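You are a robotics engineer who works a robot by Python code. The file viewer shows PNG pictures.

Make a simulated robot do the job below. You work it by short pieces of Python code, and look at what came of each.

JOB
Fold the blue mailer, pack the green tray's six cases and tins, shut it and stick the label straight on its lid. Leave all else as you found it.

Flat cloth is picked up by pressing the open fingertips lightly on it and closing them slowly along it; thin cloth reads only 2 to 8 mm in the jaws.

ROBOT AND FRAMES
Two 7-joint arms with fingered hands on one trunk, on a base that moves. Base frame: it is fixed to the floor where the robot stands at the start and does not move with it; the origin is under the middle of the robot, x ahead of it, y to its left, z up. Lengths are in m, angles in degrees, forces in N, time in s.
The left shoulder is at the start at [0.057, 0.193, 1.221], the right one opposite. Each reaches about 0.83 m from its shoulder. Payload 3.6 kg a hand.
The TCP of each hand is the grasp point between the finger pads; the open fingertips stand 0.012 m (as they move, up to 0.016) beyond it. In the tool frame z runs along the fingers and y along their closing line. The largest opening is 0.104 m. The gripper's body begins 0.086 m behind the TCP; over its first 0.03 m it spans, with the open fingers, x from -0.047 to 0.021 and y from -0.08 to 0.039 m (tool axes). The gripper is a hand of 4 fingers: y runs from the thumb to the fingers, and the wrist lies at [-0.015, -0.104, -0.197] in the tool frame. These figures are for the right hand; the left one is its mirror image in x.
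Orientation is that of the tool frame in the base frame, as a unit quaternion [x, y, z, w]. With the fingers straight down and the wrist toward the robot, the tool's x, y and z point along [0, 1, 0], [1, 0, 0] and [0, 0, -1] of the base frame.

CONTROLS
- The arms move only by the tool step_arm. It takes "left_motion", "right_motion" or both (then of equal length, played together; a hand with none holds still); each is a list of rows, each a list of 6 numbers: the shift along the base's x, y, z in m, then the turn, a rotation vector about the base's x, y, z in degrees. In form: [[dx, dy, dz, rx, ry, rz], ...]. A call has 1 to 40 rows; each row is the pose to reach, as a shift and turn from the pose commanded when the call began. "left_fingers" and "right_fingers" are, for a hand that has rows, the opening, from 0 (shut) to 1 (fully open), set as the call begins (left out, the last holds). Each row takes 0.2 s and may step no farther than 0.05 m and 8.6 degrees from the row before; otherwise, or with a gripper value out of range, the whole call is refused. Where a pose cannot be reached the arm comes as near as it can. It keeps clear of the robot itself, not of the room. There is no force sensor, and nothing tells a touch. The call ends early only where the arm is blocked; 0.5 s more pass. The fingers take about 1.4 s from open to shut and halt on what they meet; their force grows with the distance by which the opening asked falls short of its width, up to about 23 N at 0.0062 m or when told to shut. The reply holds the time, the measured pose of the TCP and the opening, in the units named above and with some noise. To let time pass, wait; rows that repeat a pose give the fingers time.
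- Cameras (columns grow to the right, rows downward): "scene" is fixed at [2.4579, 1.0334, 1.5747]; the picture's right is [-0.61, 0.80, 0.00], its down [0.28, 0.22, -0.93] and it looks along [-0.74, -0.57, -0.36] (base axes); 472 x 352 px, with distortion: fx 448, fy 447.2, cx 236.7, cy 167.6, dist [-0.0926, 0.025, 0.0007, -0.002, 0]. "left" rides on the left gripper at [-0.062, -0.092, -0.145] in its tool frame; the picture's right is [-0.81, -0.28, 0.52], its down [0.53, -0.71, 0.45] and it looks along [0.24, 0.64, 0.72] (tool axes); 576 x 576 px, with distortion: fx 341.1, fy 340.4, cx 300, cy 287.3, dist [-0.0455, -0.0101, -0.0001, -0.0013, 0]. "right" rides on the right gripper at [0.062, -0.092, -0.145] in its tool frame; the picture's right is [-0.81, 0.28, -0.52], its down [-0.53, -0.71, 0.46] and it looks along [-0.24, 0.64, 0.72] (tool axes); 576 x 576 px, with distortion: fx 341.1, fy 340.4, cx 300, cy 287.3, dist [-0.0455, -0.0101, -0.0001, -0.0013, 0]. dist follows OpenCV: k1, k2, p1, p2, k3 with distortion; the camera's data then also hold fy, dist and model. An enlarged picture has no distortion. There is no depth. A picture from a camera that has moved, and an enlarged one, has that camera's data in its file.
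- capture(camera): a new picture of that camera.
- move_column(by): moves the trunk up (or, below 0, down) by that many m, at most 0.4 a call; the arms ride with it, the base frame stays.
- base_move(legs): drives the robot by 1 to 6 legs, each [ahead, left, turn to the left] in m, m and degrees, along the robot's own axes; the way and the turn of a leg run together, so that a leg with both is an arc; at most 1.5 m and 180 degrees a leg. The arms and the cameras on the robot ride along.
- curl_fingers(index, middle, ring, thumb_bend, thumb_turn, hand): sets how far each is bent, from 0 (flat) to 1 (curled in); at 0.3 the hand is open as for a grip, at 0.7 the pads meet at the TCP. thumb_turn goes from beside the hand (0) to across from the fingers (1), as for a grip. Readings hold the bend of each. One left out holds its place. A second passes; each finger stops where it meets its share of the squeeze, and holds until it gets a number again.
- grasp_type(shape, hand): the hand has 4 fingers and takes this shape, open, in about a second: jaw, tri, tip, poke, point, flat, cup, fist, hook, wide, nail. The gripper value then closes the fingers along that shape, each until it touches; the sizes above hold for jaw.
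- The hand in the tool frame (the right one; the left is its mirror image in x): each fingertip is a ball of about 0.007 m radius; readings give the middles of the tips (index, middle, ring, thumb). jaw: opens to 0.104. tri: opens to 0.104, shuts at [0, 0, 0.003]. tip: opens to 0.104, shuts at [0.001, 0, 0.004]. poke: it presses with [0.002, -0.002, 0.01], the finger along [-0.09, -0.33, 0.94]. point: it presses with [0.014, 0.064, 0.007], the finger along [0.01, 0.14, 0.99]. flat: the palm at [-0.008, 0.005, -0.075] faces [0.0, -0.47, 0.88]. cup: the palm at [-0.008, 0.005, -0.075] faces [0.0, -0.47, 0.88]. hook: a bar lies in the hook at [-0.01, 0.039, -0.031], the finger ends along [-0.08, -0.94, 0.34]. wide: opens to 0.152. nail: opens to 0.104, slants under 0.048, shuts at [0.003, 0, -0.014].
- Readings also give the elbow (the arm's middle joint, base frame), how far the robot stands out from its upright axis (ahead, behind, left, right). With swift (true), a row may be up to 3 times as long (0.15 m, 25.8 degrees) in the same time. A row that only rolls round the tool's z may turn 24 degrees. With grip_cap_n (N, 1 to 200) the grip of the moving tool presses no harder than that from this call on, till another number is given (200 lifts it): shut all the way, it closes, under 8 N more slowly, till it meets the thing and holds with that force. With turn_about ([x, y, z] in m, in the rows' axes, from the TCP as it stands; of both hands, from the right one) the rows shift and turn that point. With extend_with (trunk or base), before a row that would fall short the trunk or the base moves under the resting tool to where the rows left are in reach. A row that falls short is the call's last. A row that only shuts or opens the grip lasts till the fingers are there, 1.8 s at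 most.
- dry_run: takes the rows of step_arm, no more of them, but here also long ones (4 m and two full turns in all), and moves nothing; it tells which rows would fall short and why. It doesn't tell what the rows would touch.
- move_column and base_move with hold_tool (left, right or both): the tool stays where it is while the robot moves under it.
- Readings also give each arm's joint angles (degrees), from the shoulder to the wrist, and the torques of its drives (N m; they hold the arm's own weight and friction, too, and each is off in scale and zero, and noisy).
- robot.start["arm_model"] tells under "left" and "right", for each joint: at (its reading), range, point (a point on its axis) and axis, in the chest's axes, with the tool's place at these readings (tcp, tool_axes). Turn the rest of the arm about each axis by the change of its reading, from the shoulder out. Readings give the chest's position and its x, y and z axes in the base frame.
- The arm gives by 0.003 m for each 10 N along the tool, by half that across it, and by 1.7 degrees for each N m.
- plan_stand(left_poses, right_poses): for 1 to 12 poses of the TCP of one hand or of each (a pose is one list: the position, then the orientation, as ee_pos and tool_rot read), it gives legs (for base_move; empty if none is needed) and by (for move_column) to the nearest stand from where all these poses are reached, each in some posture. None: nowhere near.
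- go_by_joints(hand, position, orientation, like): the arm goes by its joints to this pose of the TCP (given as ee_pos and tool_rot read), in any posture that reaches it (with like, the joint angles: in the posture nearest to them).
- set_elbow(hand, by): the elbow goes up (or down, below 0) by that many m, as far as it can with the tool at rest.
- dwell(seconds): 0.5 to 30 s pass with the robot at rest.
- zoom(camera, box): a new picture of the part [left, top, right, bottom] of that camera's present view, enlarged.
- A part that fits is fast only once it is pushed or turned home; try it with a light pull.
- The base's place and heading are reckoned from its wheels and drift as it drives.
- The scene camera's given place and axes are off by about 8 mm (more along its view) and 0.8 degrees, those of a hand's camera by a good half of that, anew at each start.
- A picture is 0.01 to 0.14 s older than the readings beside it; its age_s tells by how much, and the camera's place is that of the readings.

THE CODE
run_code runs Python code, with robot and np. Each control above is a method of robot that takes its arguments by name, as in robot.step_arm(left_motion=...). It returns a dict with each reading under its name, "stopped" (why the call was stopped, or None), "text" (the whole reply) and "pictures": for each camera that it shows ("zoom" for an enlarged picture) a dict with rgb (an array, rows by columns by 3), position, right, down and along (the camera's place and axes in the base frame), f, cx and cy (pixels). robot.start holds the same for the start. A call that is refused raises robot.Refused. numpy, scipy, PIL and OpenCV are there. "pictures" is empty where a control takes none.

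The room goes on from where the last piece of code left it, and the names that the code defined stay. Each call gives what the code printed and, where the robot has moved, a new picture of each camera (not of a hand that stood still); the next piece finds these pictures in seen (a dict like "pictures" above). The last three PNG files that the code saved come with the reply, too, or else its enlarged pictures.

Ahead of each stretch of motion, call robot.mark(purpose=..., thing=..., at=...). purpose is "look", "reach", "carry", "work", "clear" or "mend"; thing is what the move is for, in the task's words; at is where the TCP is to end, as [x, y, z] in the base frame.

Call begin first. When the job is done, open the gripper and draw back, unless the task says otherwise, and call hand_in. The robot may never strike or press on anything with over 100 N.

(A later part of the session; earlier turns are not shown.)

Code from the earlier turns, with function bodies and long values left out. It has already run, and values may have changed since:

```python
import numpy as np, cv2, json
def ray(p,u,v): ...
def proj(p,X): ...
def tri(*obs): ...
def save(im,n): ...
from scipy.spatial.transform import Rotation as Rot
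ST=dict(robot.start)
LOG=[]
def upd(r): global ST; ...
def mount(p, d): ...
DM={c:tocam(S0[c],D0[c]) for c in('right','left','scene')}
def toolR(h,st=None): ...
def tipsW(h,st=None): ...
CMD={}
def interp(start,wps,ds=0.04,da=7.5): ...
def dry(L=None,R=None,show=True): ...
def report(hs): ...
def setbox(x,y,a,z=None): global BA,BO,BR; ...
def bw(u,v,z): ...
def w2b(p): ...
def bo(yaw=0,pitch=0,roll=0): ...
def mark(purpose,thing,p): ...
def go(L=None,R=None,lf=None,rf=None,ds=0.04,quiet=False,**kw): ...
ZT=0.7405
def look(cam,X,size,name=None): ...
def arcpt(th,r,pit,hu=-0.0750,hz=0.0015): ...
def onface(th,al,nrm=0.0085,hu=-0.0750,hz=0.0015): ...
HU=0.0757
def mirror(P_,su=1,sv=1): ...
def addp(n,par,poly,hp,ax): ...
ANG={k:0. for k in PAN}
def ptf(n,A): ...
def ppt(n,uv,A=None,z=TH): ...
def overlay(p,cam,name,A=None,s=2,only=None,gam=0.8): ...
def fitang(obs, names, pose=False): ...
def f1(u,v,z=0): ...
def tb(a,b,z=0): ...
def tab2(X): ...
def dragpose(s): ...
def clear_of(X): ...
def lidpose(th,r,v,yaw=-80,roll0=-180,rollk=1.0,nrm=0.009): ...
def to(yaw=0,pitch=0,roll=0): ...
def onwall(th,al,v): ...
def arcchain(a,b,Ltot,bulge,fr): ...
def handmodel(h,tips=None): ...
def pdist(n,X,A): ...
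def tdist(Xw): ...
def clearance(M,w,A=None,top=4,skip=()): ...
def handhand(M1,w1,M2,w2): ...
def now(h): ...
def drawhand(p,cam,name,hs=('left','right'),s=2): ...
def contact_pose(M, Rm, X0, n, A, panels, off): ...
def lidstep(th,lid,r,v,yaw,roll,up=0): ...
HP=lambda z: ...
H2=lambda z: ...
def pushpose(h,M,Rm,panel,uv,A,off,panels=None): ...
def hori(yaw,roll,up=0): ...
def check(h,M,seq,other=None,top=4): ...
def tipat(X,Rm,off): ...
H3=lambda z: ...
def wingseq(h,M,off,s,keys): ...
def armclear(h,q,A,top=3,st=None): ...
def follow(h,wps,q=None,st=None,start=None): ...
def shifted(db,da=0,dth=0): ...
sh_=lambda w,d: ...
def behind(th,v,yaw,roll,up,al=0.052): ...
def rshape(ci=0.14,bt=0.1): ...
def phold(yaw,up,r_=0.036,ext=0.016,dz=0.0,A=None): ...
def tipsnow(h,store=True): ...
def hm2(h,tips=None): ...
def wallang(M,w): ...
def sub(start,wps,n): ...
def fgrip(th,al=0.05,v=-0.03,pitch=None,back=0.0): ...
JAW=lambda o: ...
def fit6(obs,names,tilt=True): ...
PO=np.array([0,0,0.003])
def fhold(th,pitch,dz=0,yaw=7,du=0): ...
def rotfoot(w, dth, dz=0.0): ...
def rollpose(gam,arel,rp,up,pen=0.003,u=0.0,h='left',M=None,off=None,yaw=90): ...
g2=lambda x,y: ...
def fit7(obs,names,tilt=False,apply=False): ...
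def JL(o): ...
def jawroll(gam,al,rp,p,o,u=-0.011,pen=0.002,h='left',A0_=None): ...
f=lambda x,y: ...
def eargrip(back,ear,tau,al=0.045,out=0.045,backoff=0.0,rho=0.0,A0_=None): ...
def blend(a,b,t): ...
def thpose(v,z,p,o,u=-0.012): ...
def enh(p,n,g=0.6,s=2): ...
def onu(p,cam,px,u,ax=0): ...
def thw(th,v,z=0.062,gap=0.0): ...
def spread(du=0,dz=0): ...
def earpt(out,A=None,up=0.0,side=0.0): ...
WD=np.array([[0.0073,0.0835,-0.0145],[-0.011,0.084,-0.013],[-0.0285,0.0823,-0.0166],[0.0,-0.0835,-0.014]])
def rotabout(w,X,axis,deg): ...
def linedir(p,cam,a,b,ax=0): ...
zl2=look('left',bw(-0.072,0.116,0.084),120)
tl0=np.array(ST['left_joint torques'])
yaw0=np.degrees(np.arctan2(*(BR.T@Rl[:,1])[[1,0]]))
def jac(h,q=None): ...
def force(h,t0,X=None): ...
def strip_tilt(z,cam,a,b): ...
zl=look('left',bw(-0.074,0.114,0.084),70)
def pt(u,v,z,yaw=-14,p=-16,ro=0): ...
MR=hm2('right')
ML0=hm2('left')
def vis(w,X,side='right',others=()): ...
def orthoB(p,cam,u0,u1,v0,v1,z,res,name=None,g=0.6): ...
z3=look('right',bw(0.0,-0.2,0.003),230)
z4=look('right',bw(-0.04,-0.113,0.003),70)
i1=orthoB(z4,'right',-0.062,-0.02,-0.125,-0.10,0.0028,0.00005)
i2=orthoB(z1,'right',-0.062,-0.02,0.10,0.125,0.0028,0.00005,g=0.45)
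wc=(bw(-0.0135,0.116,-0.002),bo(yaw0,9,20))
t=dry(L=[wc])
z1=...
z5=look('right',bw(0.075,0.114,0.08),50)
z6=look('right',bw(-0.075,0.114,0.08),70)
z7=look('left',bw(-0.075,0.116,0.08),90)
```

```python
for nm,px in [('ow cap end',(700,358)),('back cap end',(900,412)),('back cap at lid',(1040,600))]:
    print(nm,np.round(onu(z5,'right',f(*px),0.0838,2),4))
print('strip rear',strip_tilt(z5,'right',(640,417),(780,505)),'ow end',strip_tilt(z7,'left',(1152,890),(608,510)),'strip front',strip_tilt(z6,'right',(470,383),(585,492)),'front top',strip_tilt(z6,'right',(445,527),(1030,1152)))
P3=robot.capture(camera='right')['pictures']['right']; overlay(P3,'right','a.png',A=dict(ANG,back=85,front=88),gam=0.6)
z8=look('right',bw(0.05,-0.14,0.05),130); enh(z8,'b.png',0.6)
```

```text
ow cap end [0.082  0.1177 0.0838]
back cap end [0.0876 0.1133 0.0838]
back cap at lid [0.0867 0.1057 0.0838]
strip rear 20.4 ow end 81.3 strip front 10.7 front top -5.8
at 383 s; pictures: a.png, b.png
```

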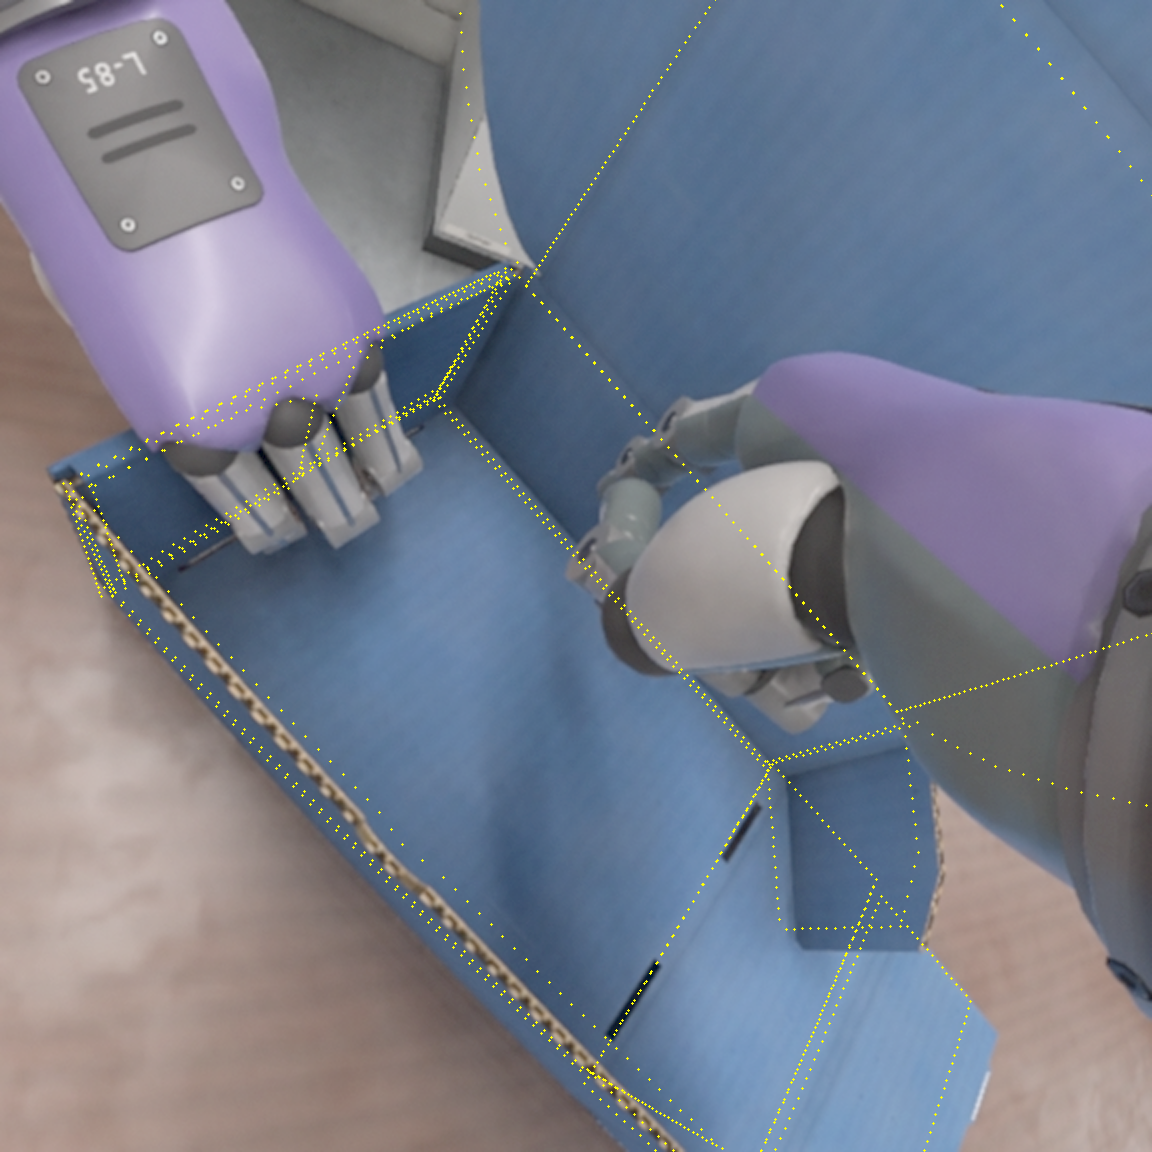

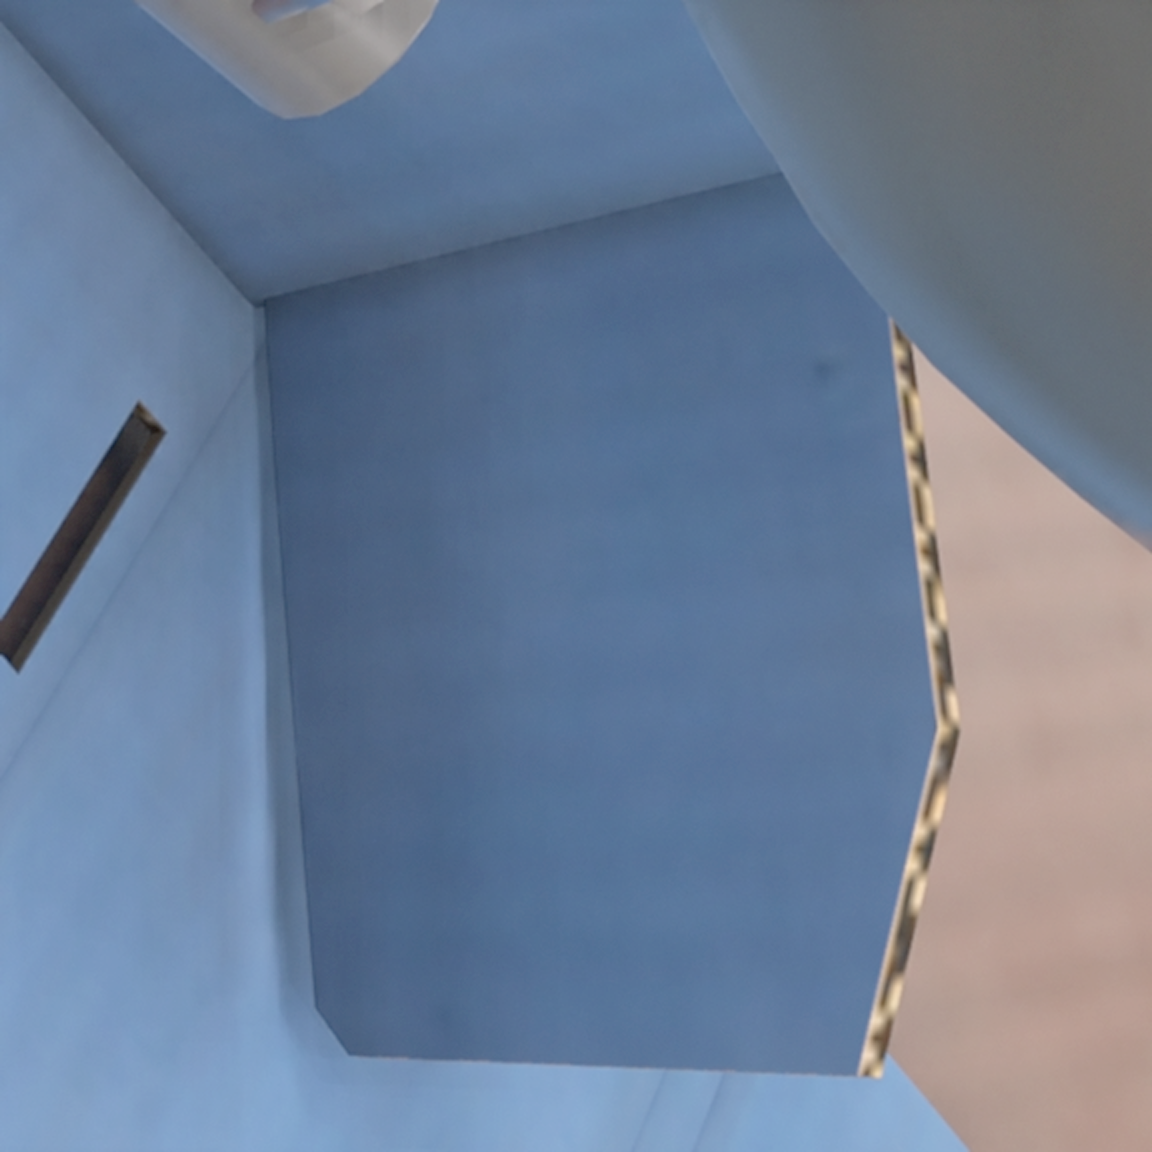

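```python
ANG.update(back=84.4,front=88,stL=72,iwL=108)
print(PO)
PK=np.array([0.002,0.0,0.0035])
def pk(X,yaw,p=22,ro=0): return tipat(X,bo(yaw,p,ro),PK)
E=BO+BR@ppt('ebR',(HU+0.0768,-(0.1153+0.040)),ANG,z=0.0015)[0]; print('edge',np.round(w2b(E),4))
MPK=hm2('right',np.array([PK,[-0.0096,-0.0065,-0.0582],[-0.0246,-0.0101,-0.0616],[0.0168,0.0,-0.035]]))
for yaw in(-35,-20,-5):
    wh=pk(E+[0,0,0.032],yaw); wp=pk(E+[0,0,0.005],yaw); wm=pk(bw(0.01,-0.07,0.125),(17+yaw)/2,8)
    fo=follow('right',[wm,wh,wp]); print(yaw,[np.round(x[0],0) for x in fo],round(fo[-1][1],4),clearance(MPK,wp),armclear('right',fo[-1][0],ANG,1)[0])
```

```text
[0.    0.    0.003]
edge [ 0.051  -0.1389  0.0811]
-35 [array([ 132.,   22., -118.,   93.,   59.,  -31.,   57.]), array([ 119.,   19., -108.,   86.,   24.,  -51.,   90.]), array([ 115.,   18., -108.,   84.,   20.,  -50.,   92.])] 0.0001 [(-2.0, 'ebR', 'indexT'), (12.7, 'dfR', 'index4'), (30.5, 'back', 'index7'), (32.7, 'lid', 'thumbT')] [(101, 'front', 9)]
-20 [array([ 133.,   22., -120.,   91.,   71.,  -24.,   41.]), array([ 115.,   24., -102.,   84.,   28.,  -34.,   71.]), array([ 111.,   23., -102.,   82.,   24.,  -33.,   72.])] 0.0002 [(-2.0, 'ebR', 'indexT'), (11.6, 'dfR', 'index4'), (29.0, 'back', 'index7'), (30.8, 'lid', 'index3')] [(104, 'front', 9)]
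-5 [array([ 133.,   22., -120.,   87.,   91.,  -21.,   16.]), array([ 118.,   25., -106.,   78.,   57.,  -16.,   38.]), array([ 114.,   24., -105.,   75.,   53.,  -14.,   38.])] 0.0002 [(-2.0, 'ebR', 'indexT'), (11.5, 'dfR', 'index4'), (27.3, 'lid', 'index4'), (27.7, 'back', 'index7')] [(107, 'front', 9)]
at 383 s; pictures: none, as the robot has not moved
```

```python
wh=pk(E+[0,0,0.034],-25); wm=pk(bw(0.012,-0.07,0.122),-4,8)
wl=(bw(-0.0135,0.116,-0.001),bo(yaw0,5,20))
t=dry(R=[wm,wh]); t2=dry(L=[wl])
if t.startswith('every') and t2.startswith('every'):
    mark('mend','right back ear of the blue mailer',wh[0])
    upd(robot.grasp_type(shape='poke',hand='right'))
    go(L=[wl],R=[wm,wh])
    print('force',force('left',tl0)); print(np.round(w2b(tipsW('right')),4))
    P3=robot.capture(camera='right')['pictures']['right']; overlay(P3,'right','a.png',gam=0.6)
    zs=look('scene',bw(0.03,-0.05,0.06),90); overlay(zs,'scene','b.png')
```

```text
every row is in reach
every row is in reach
left t 387.6 box [-0.0127  0.1134  0.0148] err mm [ 0.8 -2.6 15.8] deg [-1.8  2.6  0. ] open 0.0074 bend [0.69, 0.69, 0.7, 0.67, 1.0]
   q [27.8, 34.5, -14.0, 128.4, -143.9, 63.6, 153.7] tau [-4.53, 6.02, -3.18, -3.89, -0.63, 3.02, -0.96]
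   tips [[-0.006, 0.0102, 0.0029], [0.0107, 0.0083, 0.0022], [0.0281, 0.0074, 0.0001], [-0.0017, -0.0096, 0.002]]
right t 387.6 box [ 0.0487 -0.1404  0.1162] err mm [-0.3 -0.2 -2.1] deg [ 0. -0.  0.] open 0.0 bend [0.71, 0.93, 0.95, 1.0, 1.0]
   q [117.1, 22.9, -105.0, 86.2, 25.1, -40.3, 79.5] tau [18.75, 0.37, 7.72, 0.11, -0.7, 0.12, 0.05]
   tips [[0.0025, 0.0002, 0.0035], [-0.0092, -0.0031, -0.0472], [-0.0246, -0.0072, -0.0553], [0.006, -0.0042, -0.0411]]
force [ -4.9  -0.4 -27.4]
[[ 0.0511 -0.1387  0.113 ]
 [ 0.0262 -0.14    0.1588]
 [ 0.0135 -0.1511  0.1648]
 [ 0.0337 -0.1268  0.1527]]
at 388 s; pictures: scene, right, a.png, b.png
```

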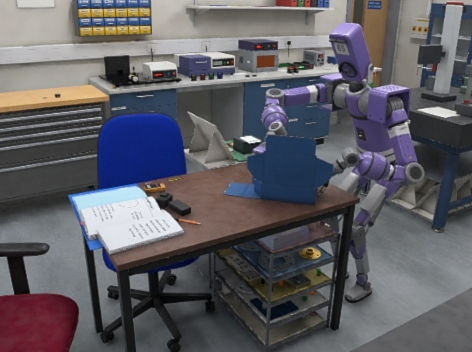

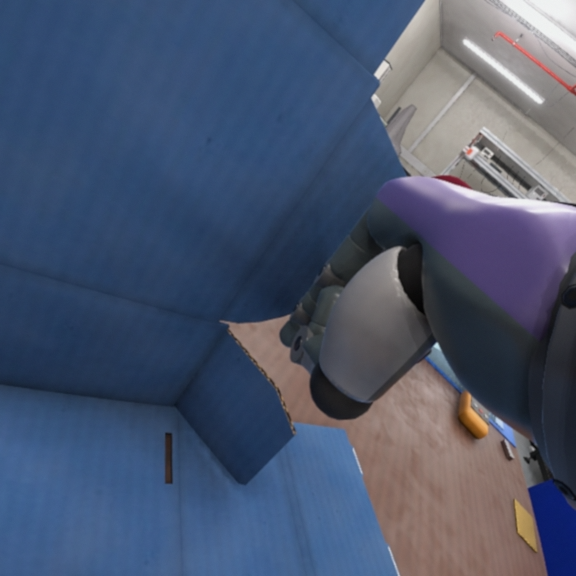

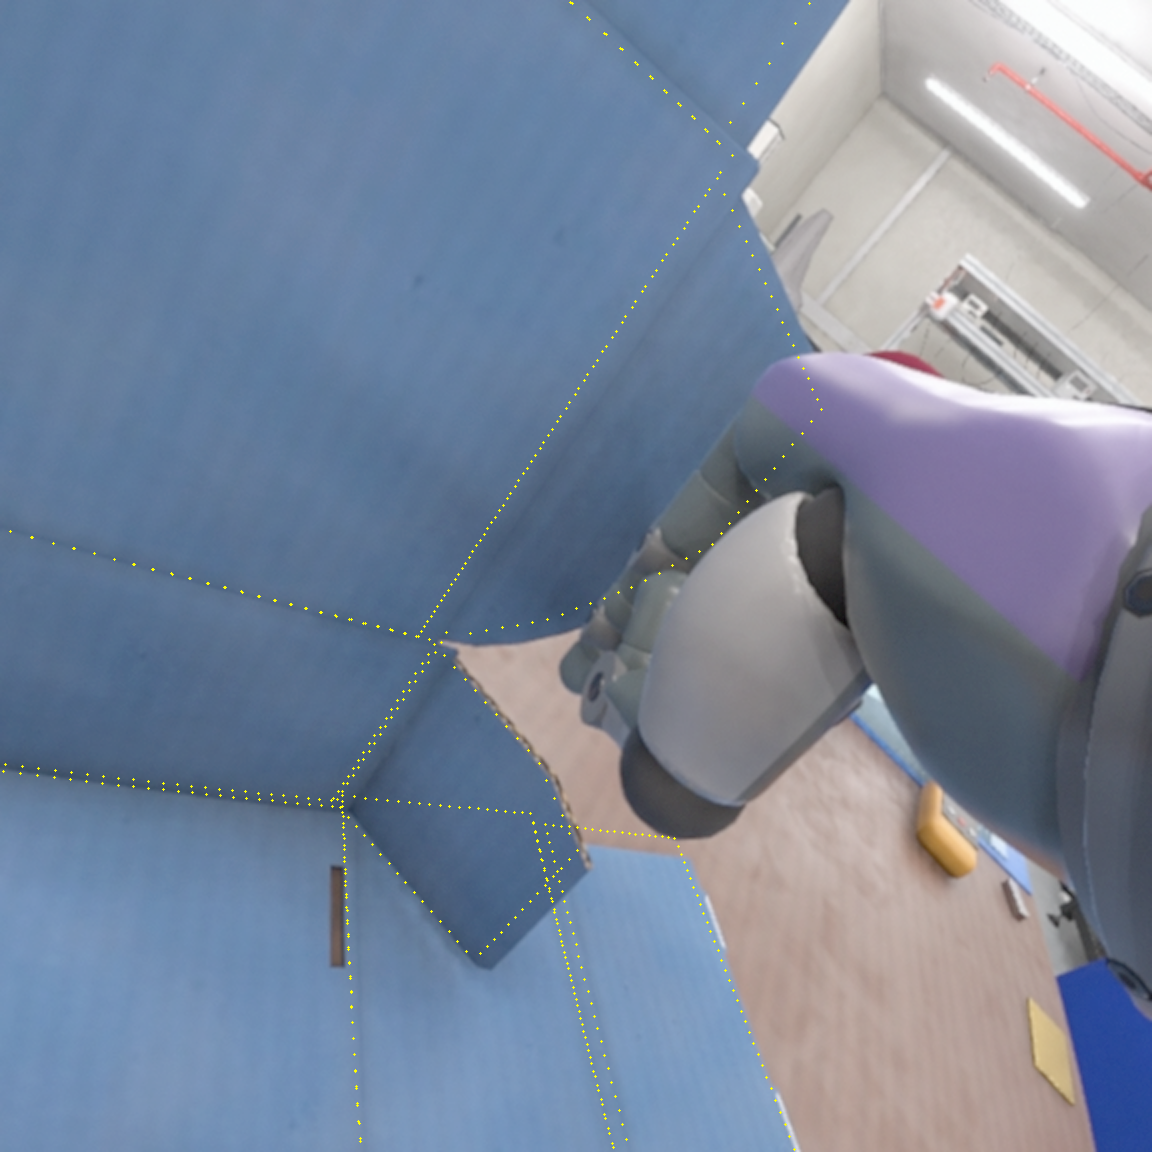

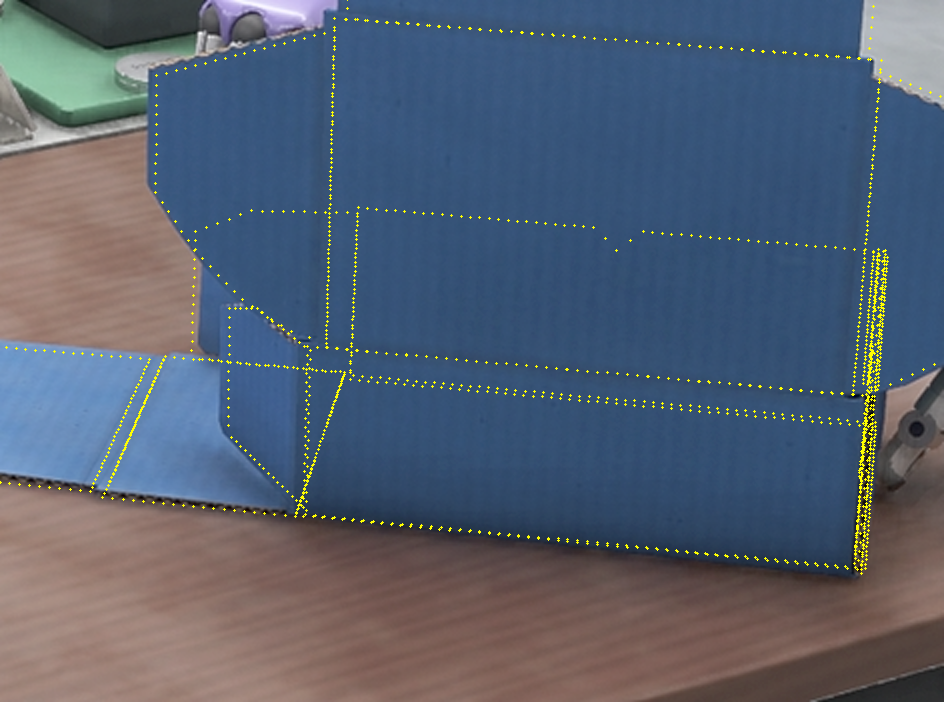

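```python
obs=[(P3,'right','ebR',(0.152,-0.163),f(552,772)),(P3,'right','ebR',(0.140,-0.1878),f(589,866)),(P3,'right','ebR',(0.1552,-0.1165),f(456,655)),(P3,'right','ebR',(0.083,-0.1878,0.003),f(490,968)),
 (P3,'right','base',(0.0406+0.0158,-0.1118,0.003),f(337,867)),(P3,'right','base',(0.0406-0.0158,-0.1118,0.003),f(337,966)),(P3,'right','iwR',(0.0712,-0.2857,0.003),f(691,858)),
 (P3,'right','lid',(0.3065,-0.1075),f(758,164)),
 (zs,'scene','ebR',(0.140,-0.1878),f(220,305)),(zs,'scene','ebR',(0.083,-0.1878),f(220,425)),(zs,'scene','back',(0.0757,0.1168,0),f(853,576)),(zs,'scene','back',(0.0757,-0.1168,0),f(294,517)),(zs,'scene','dfR',(0.275,-0.1794),f(148,68)),(zs,'scene','lid',(0.3065,0.1075),f(873,60))]
fit7(obs,['back','ebR','lid'],tilt=True); fit7(obs,['back','ebR','lid'])
print(np.round(w2b(tri([(mount(P3,DM['right']),*f(589,866)),(mount(zs,DM['scene']),*f(220,305))])),4) if False else '')
for px in[(456,655),(510,722),(552,772),(589,866)]: print(np.round(onu(P3,'right',f(*px),0.083,2),4))
print(np.round(w2b(tipsW('right'))[0],4), proj(mount(P3,DM['right']),tipsW('right')[0])*2)
```

```text
{'back': 83.0, 'ebR': 53.0, 'lid': 0.9} pose [-0.  -1.2 -1.9 -1.6 -0.1 -1.8] res [1, 2, 2, -1, -1, 1, 0, 0, -1, -2, -2, -1, -1, -1, -1, 3, 1, -1, 0, -3, -1, 0, -1, -2, 1, -1, -1, 0]
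{'back': 84.2, 'ebR': 52.9, 'lid': 1.7} pose [-0.4 -1.1 -1.9] res [1, 2, 1, -1, -1, 2, 0, 0, -1, -2, -1, -1, -2, -1, -1, 5, 1, 0, 0, -2, -1, 0, -1, -1, 1, 0, -1, 0]

[ 0.0779 -0.1193  0.083 ]
[ 0.0558 -0.1338  0.083 ]
[ 0.0402 -0.1446  0.083 ]
[ 0.0119 -0.1484  0.083 ]
[ 0.0511 -0.1387  0.113 ] [[585.78   673.2311]]
at 388 s; pictures: none, as the robot has not moved
```

```python
R0_=CMD['right']; tr0=np.array(ST['right_joint torques']); zl0=ST['left_ee_pos'][2]
X0=tipsW('right')[0].copy()
def rel(d): return (R0_[0]+BR@np.array(d),R0_[1])
W=[rel((0,0,-0.016)),rel((0,0,-0.026)),rel((-0.001,0,-0.033)),rel((-0.004,0,-0.037)),rel((-0.007,0,-0.040))]
mark('mend','right back ear of the blue mailer',W[-1][0])
go(R=W); report(['left'])
print(np.round(w2b(tipsW('right')),4)[0],'F',force('right',tr0,tipsW('right')[0]),'left dz',round(ST['left_ee_pos'][2]-zl0,4))
P4=robot.capture(camera='right')['pictures']['right']; overlay(P4,'right','a.png',gam=0.6)
z7=look('left',bw(-0.075,0.116,0.08),90); enh(z7,'c.png',0.45)
```

```text
right t 388.9 box [ 0.0429 -0.1423  0.0845] err mm [ 0.9 -2.1  6.2] deg [-0.4 -0.7 -0. ] open 0.0 bend [0.7, 0.93, 0.95, 1.0, 1.0]
   q [112.1, 23.1, -104.3, 84.4, 18.1, -38.7, 82.2] tau [12.26, -0.32, 3.4, 0.72, 0.26, 0.23, -0.01]
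   tips [[0.002, 0.0008, 0.0029], [-0.0092, -0.0031, -0.0472], [-0.0246, -0.0072, -0.0553], [0.006, -0.0042, -0.0411]]
left t 388.9 box [-0.0126  0.1135  0.0145] err mm [ 0.9 -2.5 15.5] deg [-1.8  2.7  0.1] open 0.0074 bend [0.69, 0.69, 0.7, 0.67, 1.0]
   q [27.8, 34.5, -14.0, 128.1, -143.8, 63.5, 153.6] tau [-5.06, 5.69, -3.03, -3.08, -0.41, 2.86, -0.98]
   tips [[-0.006, 0.0102, 0.0029], [0.011, 0.0089, 0.0026], [0.0281, 0.0074, 0.0001], [-0.0017, -0.0096, 0.002]]
[ 0.0455 -0.1413  0.0821] F [  0.8   1.4 -10.6] left dz -0.0003
at 389 s; pictures: scene, right, a.png, c.png
```

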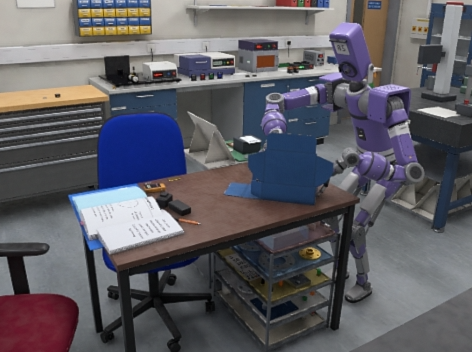

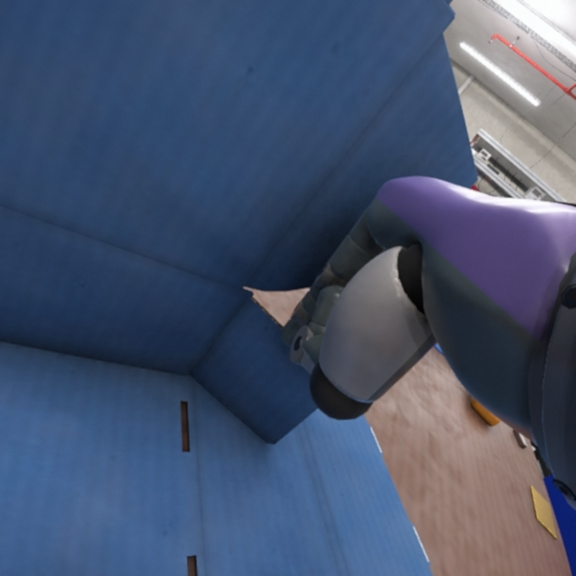

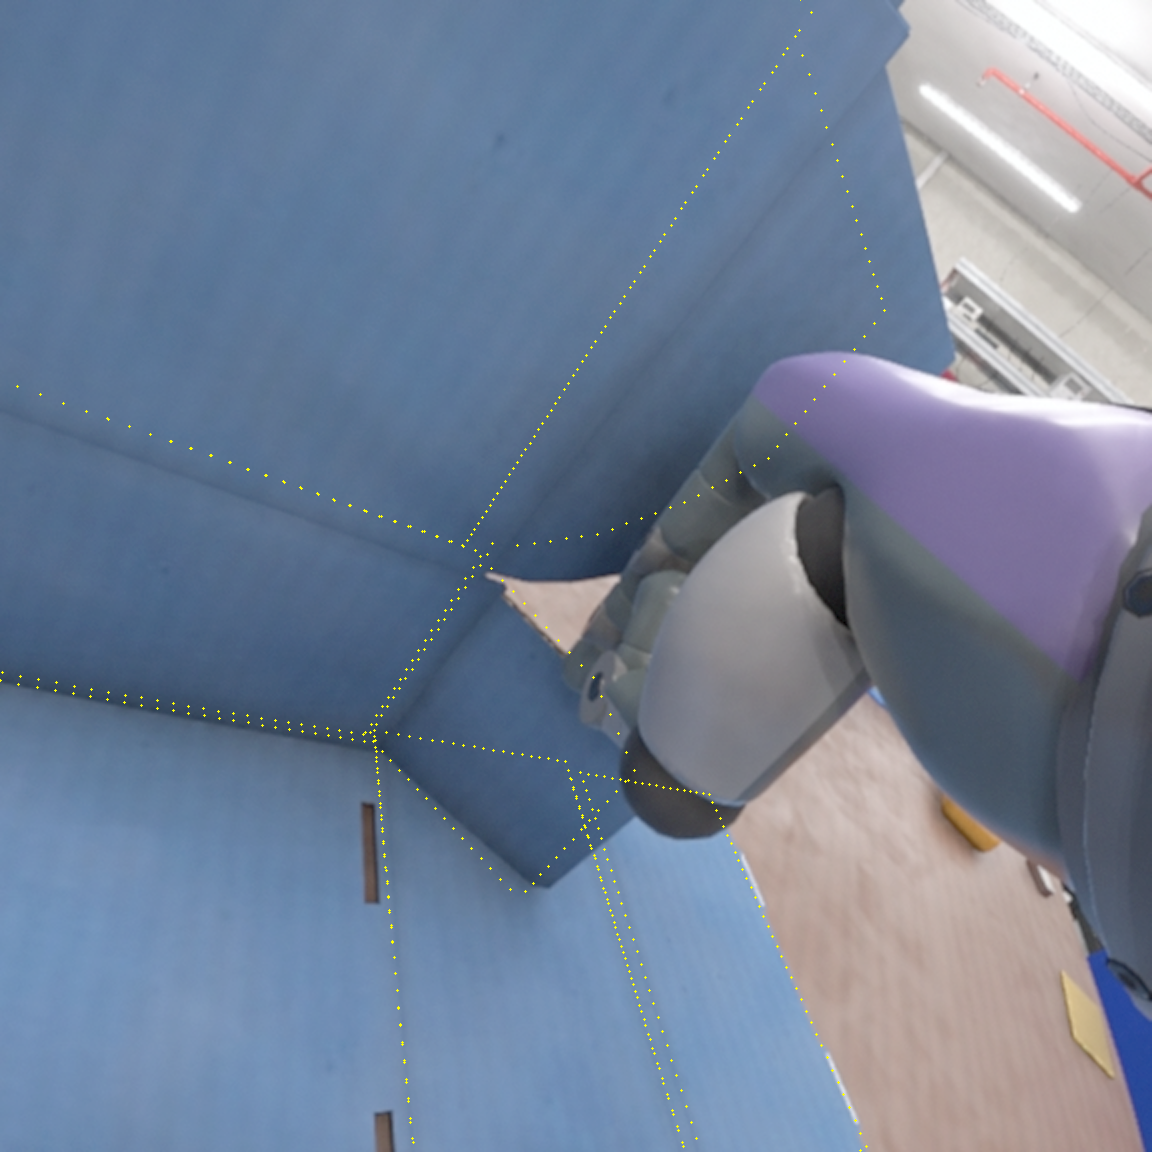

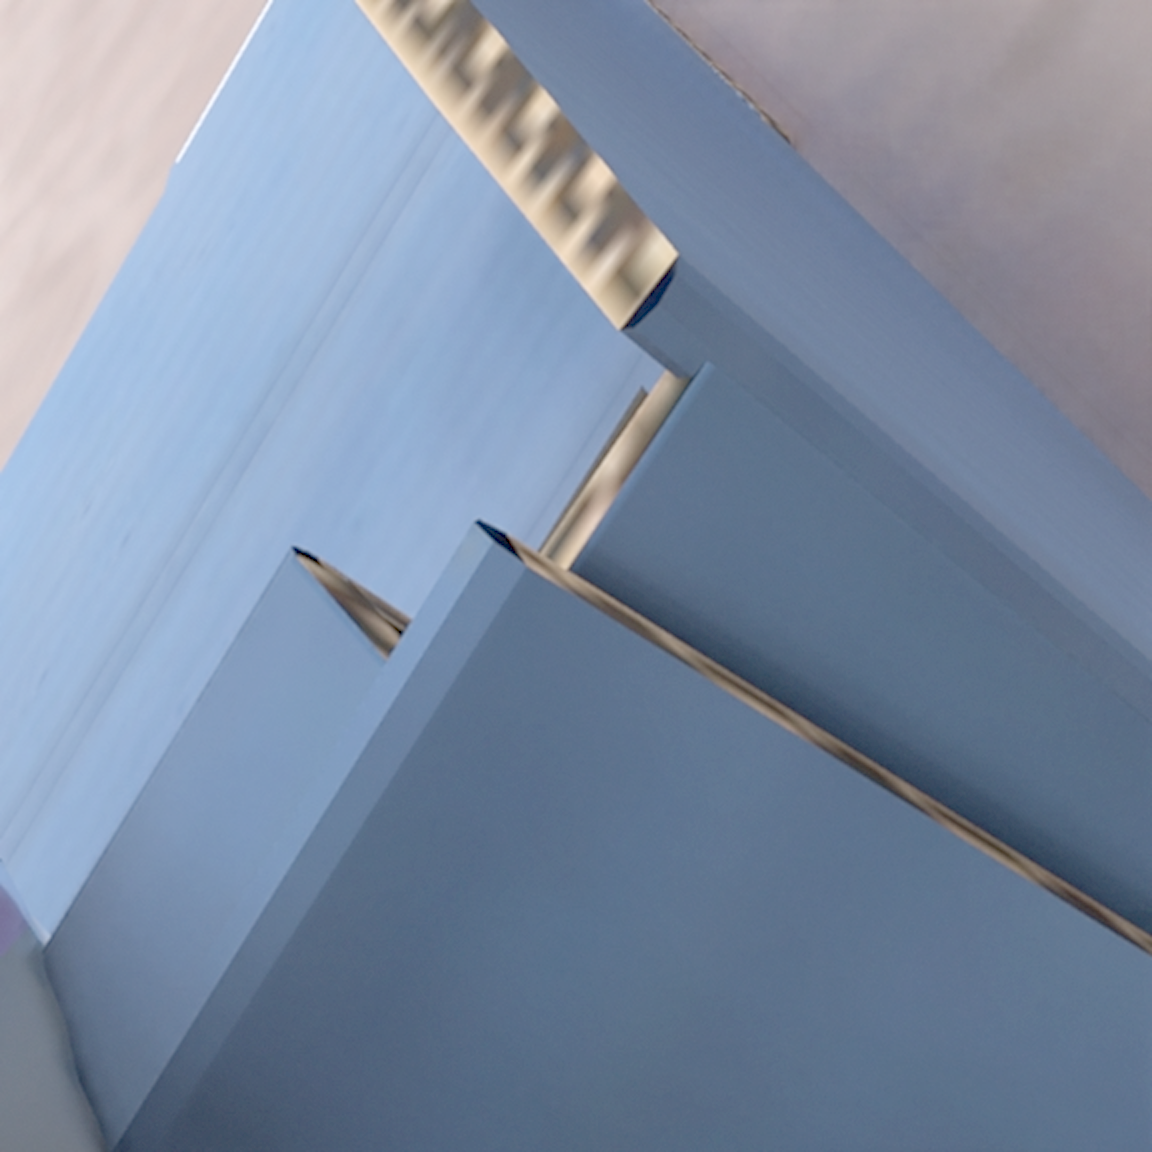

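```python
def tilt_from(z,cam,pa,pb,v0=0.1183,z0=0.0826,s=1):
    # pa: px on the lower edge of the outer cap, pb: px on the strip's far silhouette
    Q=mount(z,DM[cam]); o,da=ray(Q,*f(*pa)); _,db=ray(Q,*f(*pb)); o=w2b(o); da=BR.T@da; db=BR.T@db
    ea=np.arctan2(da[2],-s*da[1]); eb=np.arctan2(db[2],-s*db[1]); dist=np.hypot(o[1]-s*(v0+0.00135),o[2]-z0)
    ts=np.radians(np.arange(-10,45,0.5)); e=-ea
    w=(0.00135+0.0068*np.cos(ts))*np.sin(e)+0.0068*np.sin(ts)*np.cos(e)+0.00135; dd=dist+(0.00135+0.0068*np.cos(ts))*np.cos(e)-0.0068*np.sin(ts)*np.sin(e)
    return round(np.degrees(e),1),round((eb-ea)*dist*1000,2),np.degrees(ts[np.argmin(abs(w/dd-(eb-ea)))])
print('T3 (31 known)',tilt_from(zl2,'left',(420,862),(345,655)))
print('now',tilt_from(z7,'left',(320,850),(170,740)))
z9=look('left',bw(-0.068,0.116,0.084),50); enh(z9,'a.png',0.45)
```

```text
T3 (31 known) (np.float64(40.4), np.float64(8.0), np.float64(22.5))
now (np.float64(18.4), np.float64(4.49), np.float64(8.0))
at 389 s; pictures: a.png
```

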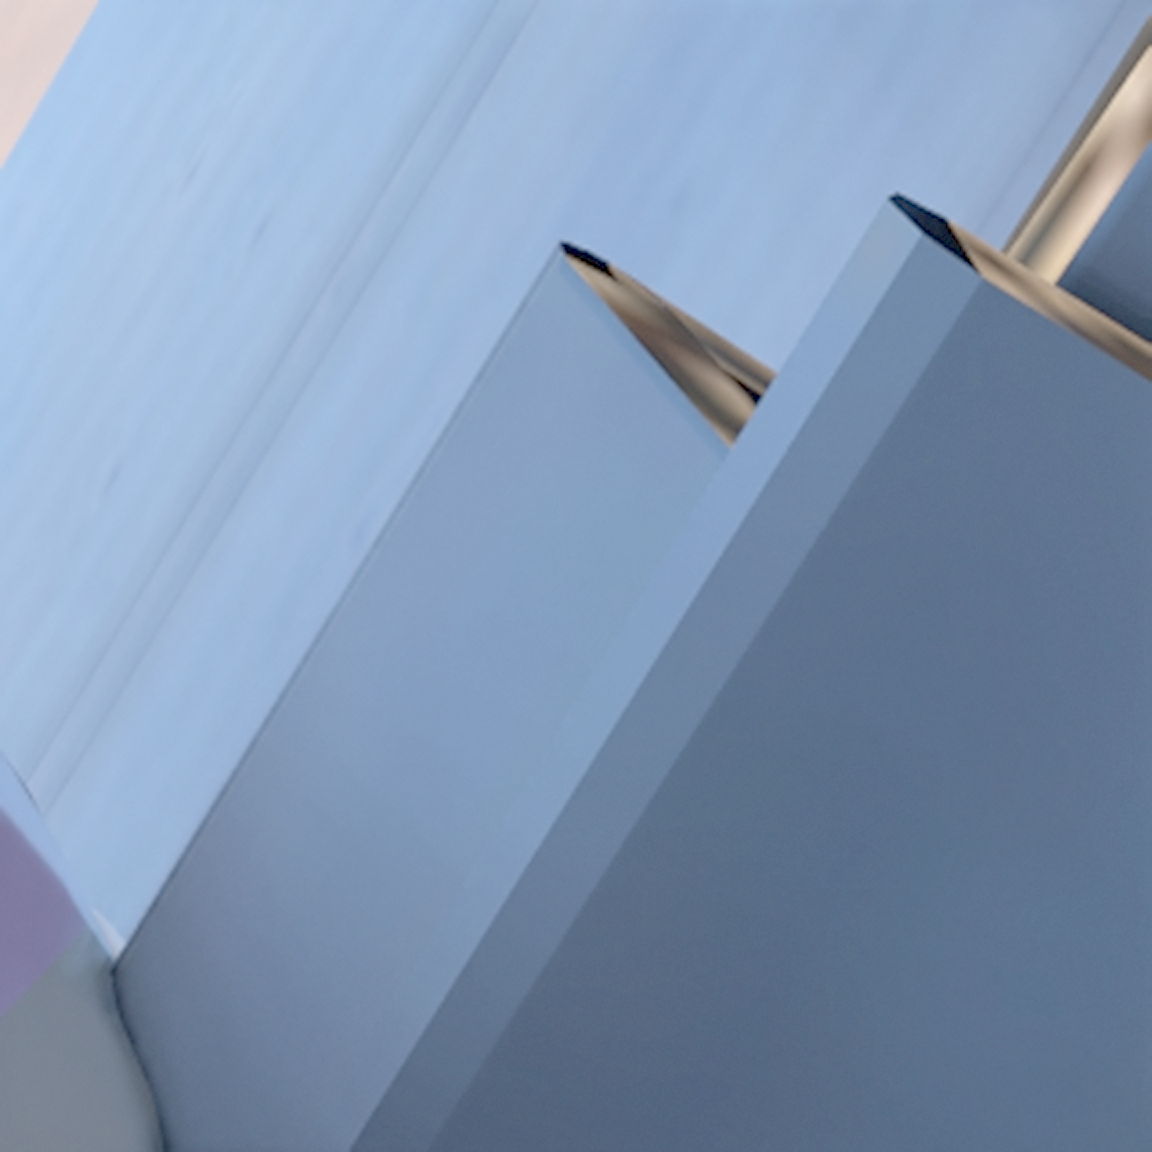

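```python
print('now',tilt_from(z9,'left',(706,716),(340,601)))
print('strip end',strip_tilt(z9,'left',(730,447),(565,255)),'inner end',strip_tilt(z9,'left',(775,375),(610,265)),'outer end',strip_tilt(z9,'left',(1152,383),(980,278)),np.round(w2b(mount(z9,DM['left'])['position']),4))
print('T2 (31 known)',tilt_from(zl,'left',(600,870),(250,630)) if False else '')
zs=look('scene',bw(0.075,0.114,0.083),16); enh(zs,'b.png',0.6)
```

```text
now (np.float64(18.7), np.float64(5.01), np.float64(12.5))
strip end 11.0 inner end 73.8 outer end 85.6 [-0.0892  0.2245  0.1183]
T2 (31 known)
at 389 s; pictures: b.png
```

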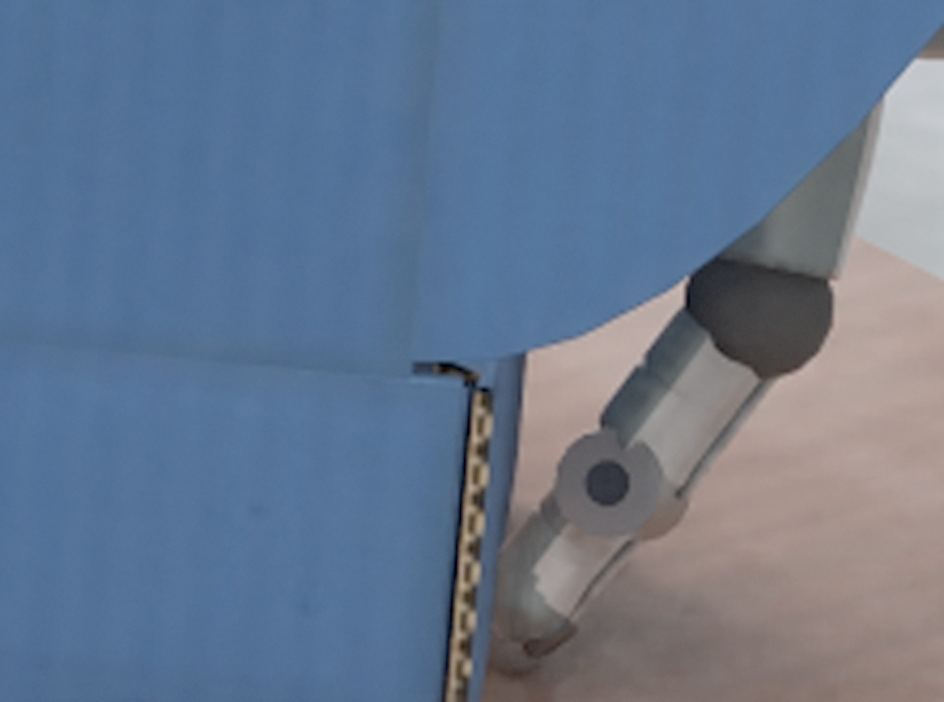

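```python
print(type(LOG),len(LOG),type(LOG[-1]))
last=None
for r in LOG:
    if r.get('right_shape') in('wide',None,'curl','custom') or (r['time']>320 and r['time']<362):
        b=r.get('right_bend')
        if b!=last and r['time']>300:
            Rm=Rot.from_quat(r['right_tool_rot']).as_matrix(); 
            print(r['time'],r.get('right_shape'),b,np.round(r['right_fingertips'],4).tolist(),'z',round(r['right_ee_pos'][2]-ZT,4),'y',np.round(BR.T@Rm[:,1],2),'zax',np.round(BR.T@Rm[:,2],2))
        last=b
print(WD)
```

```text
<class 'list'> 138 <class 'dict'>
323.4 jaw [0.48, 0.48, 0.48, 0.5, 1.0] [[0.0068, 0.0345, 0.0039], [-0.0115, 0.0363, 0.0038], [-0.0287, 0.0355, -0.0001], [0.0002, -0.0369, 0.0035]] z 0.1072 y [ 0.91 -0.41 -0.07] zax [-0.06  0.03 -1.  ]
325.8 jaw [0.48, 0.48, 0.48, 0.45, 1.0] [[0.0068, 0.0345, 0.0039], [-0.0115, 0.0363, 0.0038], [-0.0287, 0.0355, -0.0001], [-0.0022, -0.0401, 0.0031]] z 0.0655 y [ 0.9  -0.43  0.  ] zax [ 0. -0. -1.]
327.1 jaw [0.48, 0.48, 0.48, 0.5, 0.99] [[0.0068, 0.0345, 0.0039], [-0.0115, 0.0363, 0.0038], [-0.0287, 0.0355, -0.0001], [0.0014, -0.0317, 0.0029]] z 0.0653 y [ 0.9  -0.44  0.  ] zax [ 0. -0. -1.]
328.6 jaw [0.48, 0.48, 0.48, 0.5, 1.0] [[0.0068, 0.0345, 0.0039], [-0.0115, 0.0363, 0.0038], [-0.0287, 0.0355, -0.0001], [-0.0001, -0.0354, 0.0027]] z 0.0653 y [ 0.9  -0.44  0.  ] zax [ 0. -0. -1.]
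332.8 point [0.25, 0.97, 0.97, 0.0, 0.31] [[0.0138, 0.0675, -0.003], [-0.0096, -0.0071, -0.0524], [-0.0251, -0.0103, -0.0591], [0.0257, 0.0383, -0.0253]] z 0.1238 y [ 0.94 -0.35  0.03] zax [ 0.03 -0.01 -1.  ]
334.0 point [0.28, 1.0, 1.0, 0.98, 0.87] [[0.0134, 0.0626, 0.0007], [-0.0099, -0.0079, -0.0586], [-0.0255, -0.0104, -0.062], [0.0179, 0.0297, -0.0274]] z 0.1172 y [ 0.92 -0.28 -0.27] zax [-0.27  0.07 -0.96]
335.7 point [0.3, 1.0, 1.0, 0.98, 0.87] [[0.013, 0.0611, 0.0003], [-0.0099, -0.0079, -0.0586], [-0.0255, -0.0104, -0.062], [0.0179, 0.0297, -0.0274]] z 0.1084 y [ 0.93 -0.28 -0.26] zax [-0.25  0.08 -0.97]
337.0 point [0.31, 1.0, 1.0, 0.98, 0.87] [[0.0145, 0.0596, 0.0017], [-0.0099, -0.0079, -0.0586], [-0.0255, -0.0104, -0.062], [0.0179, 0.0297, -0.0274]] z 0.1086 y [ 0.93 -0.28 -0.23] zax [-0.22  0.07 -0.97]
339.5 point [0.28, 1.0, 1.0, 0.98, 0.87] [[0.0142, 0.0631, 0.0002], [-0.0099, -0.0079, -0.0586], [-0.0255, -0.0104, -0.062], [0.0179, 0.0297, -0.0274]] z 0.1512 y [ 0.86 -0.47  0.18] zax [ 0.16 -0.09 -0.98]
340.4 wide [0.14, 0.18, 0.2, 0.0, 0.83] [[0.0075, 0.082, -0.0141], [-0.0105, 0.08, -0.0106], [-0.0279, 0.0739, -0.011], [0.0014, -0.0819, -0.0131]] z 0.1508 y [ 0.86 -0.47  0.18] zax [ 0.16 -0.09 -0.98]
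342.3 wide [0.14, 0.16, 0.13, 0.0, 1.0] [[0.0073, 0.0832, -0.0145], [-0.0114, 0.0827, -0.0132], [-0.0285, 0.0823, -0.0166], [-0.0009, -0.0834, -0.0159]] z 0.0704 y [ 0.89 -0.44  0.15] zax [ 0.13 -0.06 -0.99]
343.4 wide [0.22, 0.22, 0.2, 0.0, 1.0] [[0.0062, 0.0719, -0.0061], [-0.0104, 0.0726, -0.0051], [-0.0271, 0.0738, -0.0094], [-0.0001, -0.0761, -0.0077]] z 0.0817 y [ 0.87 -0.48  0.1 ] zax [ 0.09 -0.05 -0.99]
346.4 wide [0.3, 0.29, 0.29, 0.35, 0.97] [[0.0062, 0.0603, 0.0025], [-0.0109, 0.0605, 0.0022], [-0.027, 0.0607, -0.0007], [0.0004, -0.0618, 0.0012]] z 0.0759 y [ 0.86 -0.51  0.07] zax [ 0.07 -0.03 -1.  ]
348.2 wide [0.15, 0.16, 0.13, 0.0, 1.0] [[0.0057, 0.0818, -0.0144], [-0.0111, 0.0825, -0.0139], [-0.0281, 0.0833, -0.0172], [-0.0001, -0.0839, -0.0156]] z 0.0765 y [ 0.87 -0.49  0.01] zax [-0.03 -0.08 -1.  ]
349.5 wide [0.14, 0.16, 0.13, 0.0, 1.0] [[0.0061, 0.0824, -0.0144], [-0.0111, 0.0825, -0.0139], [-0.0281, 0.0833, -0.0172], [-0.0001, -0.0839, -0.0156]] z 0.0724 y [ 0.87 -0.49  0.01] zax [-0.03 -0.08 -1.  ]
350.8 fingers [0.16, 0.16, 0.13, 0.0, 1.0] [[0.004, 0.0768, -0.007], [-0.0111, 0.0825, -0.0139], [-0.0281, 0.0833, -0.0172], [-0.0001, -0.0839, -0.0156]] z 0.0743 y [ 0.87 -0.49  0.03] zax [-0.02 -0.09 -1.  ]
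352.4 fingers [0.18, 0.16, 0.13, 0.0, 1.0] [[0.0062, 0.0746, -0.0044], [-0.0111, 0.0825, -0.0139], [-0.0281, 0.0833, -0.0172], [-0.0001, -0.0839, -0.0156]] z 0.0735 y [ 0.87 -0.49  0.04] zax [-0.01 -0.1  -1.  ]
353.6 fingers [0.18, 0.16, 0.13, 0.08, 1.0] [[0.0062, 0.0746, -0.0044], [-0.0111, 0.0825, -0.0139], [-0.0281, 0.0833, -0.0172], [-0.0193, -0.0607, -0.0032]] z 0.073 y [ 0.87 -0.49  0.04] zax [-0.01 -0.09 -1.  ]
354.8 fingers [0.18, 0.16, 0.13, 0.11, 1.0] [[0.0062, 0.0746, -0.0044], [-0.0111, 0.0825, -0.0139], [-0.0281, 0.0833, -0.0172], [-0.0194, -0.0604, -0.0029]] z 0.073 y [ 0.87 -0.49  0.04] zax [-0.01 -0.09 -1.  ]
356.1 fingers [0.18, 0.16, 0.13, 0.08, 1.0] [[0.0057, 0.0751, -0.005], [-0.0111, 0.0825, -0.0139], [-0.0281, 0.0833, -0.0172], [-0.0244, -0.0595, -0.0038]] z 0.0764 y [ 0.87 -0.5  -0.  ] zax [-0.04 -0.07 -1.  ]
357.2 fingers [0.18, 0.16, 0.13, 0.33, 1.0] [[0.0067, 0.0758, -0.0056], [-0.0111, 0.0825, -0.0139], [-0.0281, 0.0833, -0.0172], [-0.0116, -0.053, 0.0018]] z 0.0762 y [ 0.87 -0.5  -0.01] zax [-0.05 -0.07 -1.  ]
358.4 fingers [0.16, 0.16, 0.13, 0.33, 1.0] [[0.0071, 0.0768, -0.0058], [-0.0111, 0.0825, -0.0139], [-0.0281, 0.0833, -0.0172], [-0.004, -0.0529, 0.0033]] z 0.0768 y [ 0.87 -0.5  -0.01] zax [-0.05 -0.07 -1.  ]
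359.3 fingers [0.21, 0.16, 0.13, 0.33, 0.98] [[0.011, 0.0713, -0.0038], [-0.0111, 0.0825, -0.0139], [-0.0281, 0.0833, -0.0172], [0.0033, -0.0462, 0.0054]] z 0.0708 y [ 0.87 -0.49 -0.02] zax [-0.07 -0.07 -1.  ]
360.1 fingers [0.21, 0.16, 0.13, 0.33, 0.91] [[0.011, 0.0713, -0.0038], [-0.0111, 0.0825, -0.0139], [-0.0281, 0.0833, -0.0172], [0.0212, -0.027, 0.0055]] z 0.0705 y [ 0.87 -0.5  -0.03] zax [-0.07 -0.06 -1.  ]
[[ 0.0073  0.0835 -0.0145]
 [-0.011   0.084  -0.013 ]
 [-0.0285  0.0823 -0.0166]
 [ 0.     -0.0835 -0.014 ]]
at 389 s; pictures: none, as the robot has not moved
```

```python
fit7(obs,['back','ebR','lid'],apply=True); ANG.update(front=83,back=88,stL=78,iwL=102,lid=1)
MPK=hm2('right'); ML0=hm2('left'); wLn=(np.array(ST['left_ee_pos']),toolR('left'))
print(np.round(w2b(tipsW('left')),4)); print(np.round(onu(z9,'left',f(895,197),0.084,2),4))
W=[pk(tipsW('right')[0]+BR@[-0.004,0.002,0.022],-25),pk(bw(-0.03,-0.06,0.115),-18,24),pk(bw(-0.095,0.03,0.105),-12,28),pk(bw(-0.104,0.062,0.080),-10,32),pk(bw(-0.097,0.066,0.072),-10,32),pk(bw(-0.090,0.066,0.072),-10,32),pk(bw(-0.0835,0.066,0.072),-10,32)]
cur=CMD['right']
for w,(q,e,an) in zip(W,follow('right',W)):
    cs=[(clearance(MPK,p,top=1)[0],handhand(MPK,p,ML0,wLn)) for p in interp(cur,[w],0.01)]; cur=w
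    print(np.round(q,0),round(e,4),min(c[0] for c in cs),min(c[1] for c in cs),armclear('right',q,ANG,1)[0])
print(dry(R=W))
```

```text
{'back': 84.2, 'ebR': 52.9, 'lid': 1.7} pose [-0.4 -1.1 -1.9] res [1, 2, 1, -1, -1, 2, 0, 0, -1, -2, -1, -1, -2, -1, -1, 5, 1, 0, 0, -2, -1, 0, -1, -1, 1, 0, -1, 0]
table [0.2612 0.4552 0.    ] 47.1
[[-0.0225  0.1045  0.0112]
 [-0.0063  0.1036  0.0165]
 [ 0.0094  0.1033  0.0238]
 [-0.0153  0.1234  0.0109]]
[-0.0788  0.1171  0.084 ]
[ 115.   24. -104.   87.   23.  -42.   81.] 0.0002 (-0.9, 'ebR', 'indexT') (129, 'cam', 'palm') [(121, 'front', 9)]
[ 114.   35. -104.  115.   12.  -52.   85.] 0.0002 (14.2, 'dfR', 'index4') (129, 'thumb5', 'middle2') [(159, 'front', 9)]
[ 105.   38. -107.  133.   -5.  -64.   89.] 0.0002 (17.1, 'front', 'indexT') (67, 'index7', 'index1') [(195, 'front', 9)]
[  98.   36. -110.  133.  -19.  -66.   91.] 0.0002 (5.4, 'front', 'index7') (43, 'index6', 'palm') [(190, 'front', 9)]
[  97.   34. -110.  131.  -19.  -66.   92.] 0.0001 (-4.2, 'front', 'index7') (34, 'index6', 'index0') [(180, 'front', 9)]
[  97.   33. -109.  130.  -19.  -66.   92.] 0.0 (-8.5, 'front', 'index7') (28, 'index7', 'index1') [(173, 'front', 9)]
[  97.   32. -109.  129.  -18.  -66.   92.] 0.0 (-7.0, 'front', 'indexT') (23, 'index7', 'index1') [(168, 'front', 9)]
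every row is in reach
every row is in reach
at 389 s; pictures: scene
```

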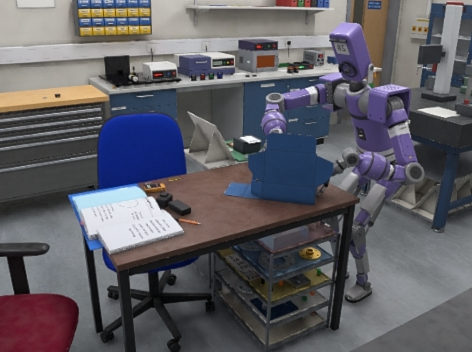

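```python
W[-1]=pk(bw(-0.0848,0.066,0.072),-10,32); W[-2]=pk(bw(-0.091,0.066,0.072),-10,32)
mark('mend','front wall of the blue mailer',W[-1][0]); zl0=ST['left_ee_pos'][2]
go(R=W); report(['left'])
print(np.round(w2b(tipsW('right')),4)[0],'left dz',round(ST['left_ee_pos'][2]-zl0,4),force('left',tl0))
za=look('right',bw(-0.0735,0.114,0.083),60); enh(za,'a.png',0.5)
z9=look('left',bw(-0.072,0.116,0.084),70); enh(z9,'b.png',0.45)
```

```text
right t 391.6 box [-0.0871  0.0651  0.0738] err mm [-0.2  0.8 -1.2] deg [-0.   0.1  0.1] open 0.0 bend [0.72, 0.93, 0.95, 1.0, 1.0]
   q [97.1, 32.6, -109.6, 129.3, -18.8, -65.7, 92.1] tau [13.13, -0.63, 6.21, 3.28, -1.02, 0.22, 0.02]
   tips [[0.0025, -0.0031, 0.0016], [-0.0092, -0.0031, -0.0472], [-0.0246, -0.0072, -0.0553], [0.006, -0.0042, -0.0411]]
left t 391.6 box [-0.0159  0.1141  0.0145] err mm [ 0.9 -2.5 15.5] deg [-1.8  2.5  0.2] open 0.0074 bend [0.69, 0.69, 0.7, 0.67, 1.0]
   q [27.7, 34.4, -14.1, 128.2, -144.2, 63.5, 153.6] tau [-4.57, 5.66, -3.15, -3.28, -0.78, 2.95, -0.92]
   tips [[-0.0045, 0.0099, 0.0034], [0.0112, 0.008, 0.0033], [0.0281, 0.0074, 0.0001], [-0.0017, -0.0096, 0.002]]
[-0.0885  0.0679  0.0708] left dz 0.0 [ -5.8  -0.1 -26. ]
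at 392 s; pictures: scene, right, a.png, b.png
```

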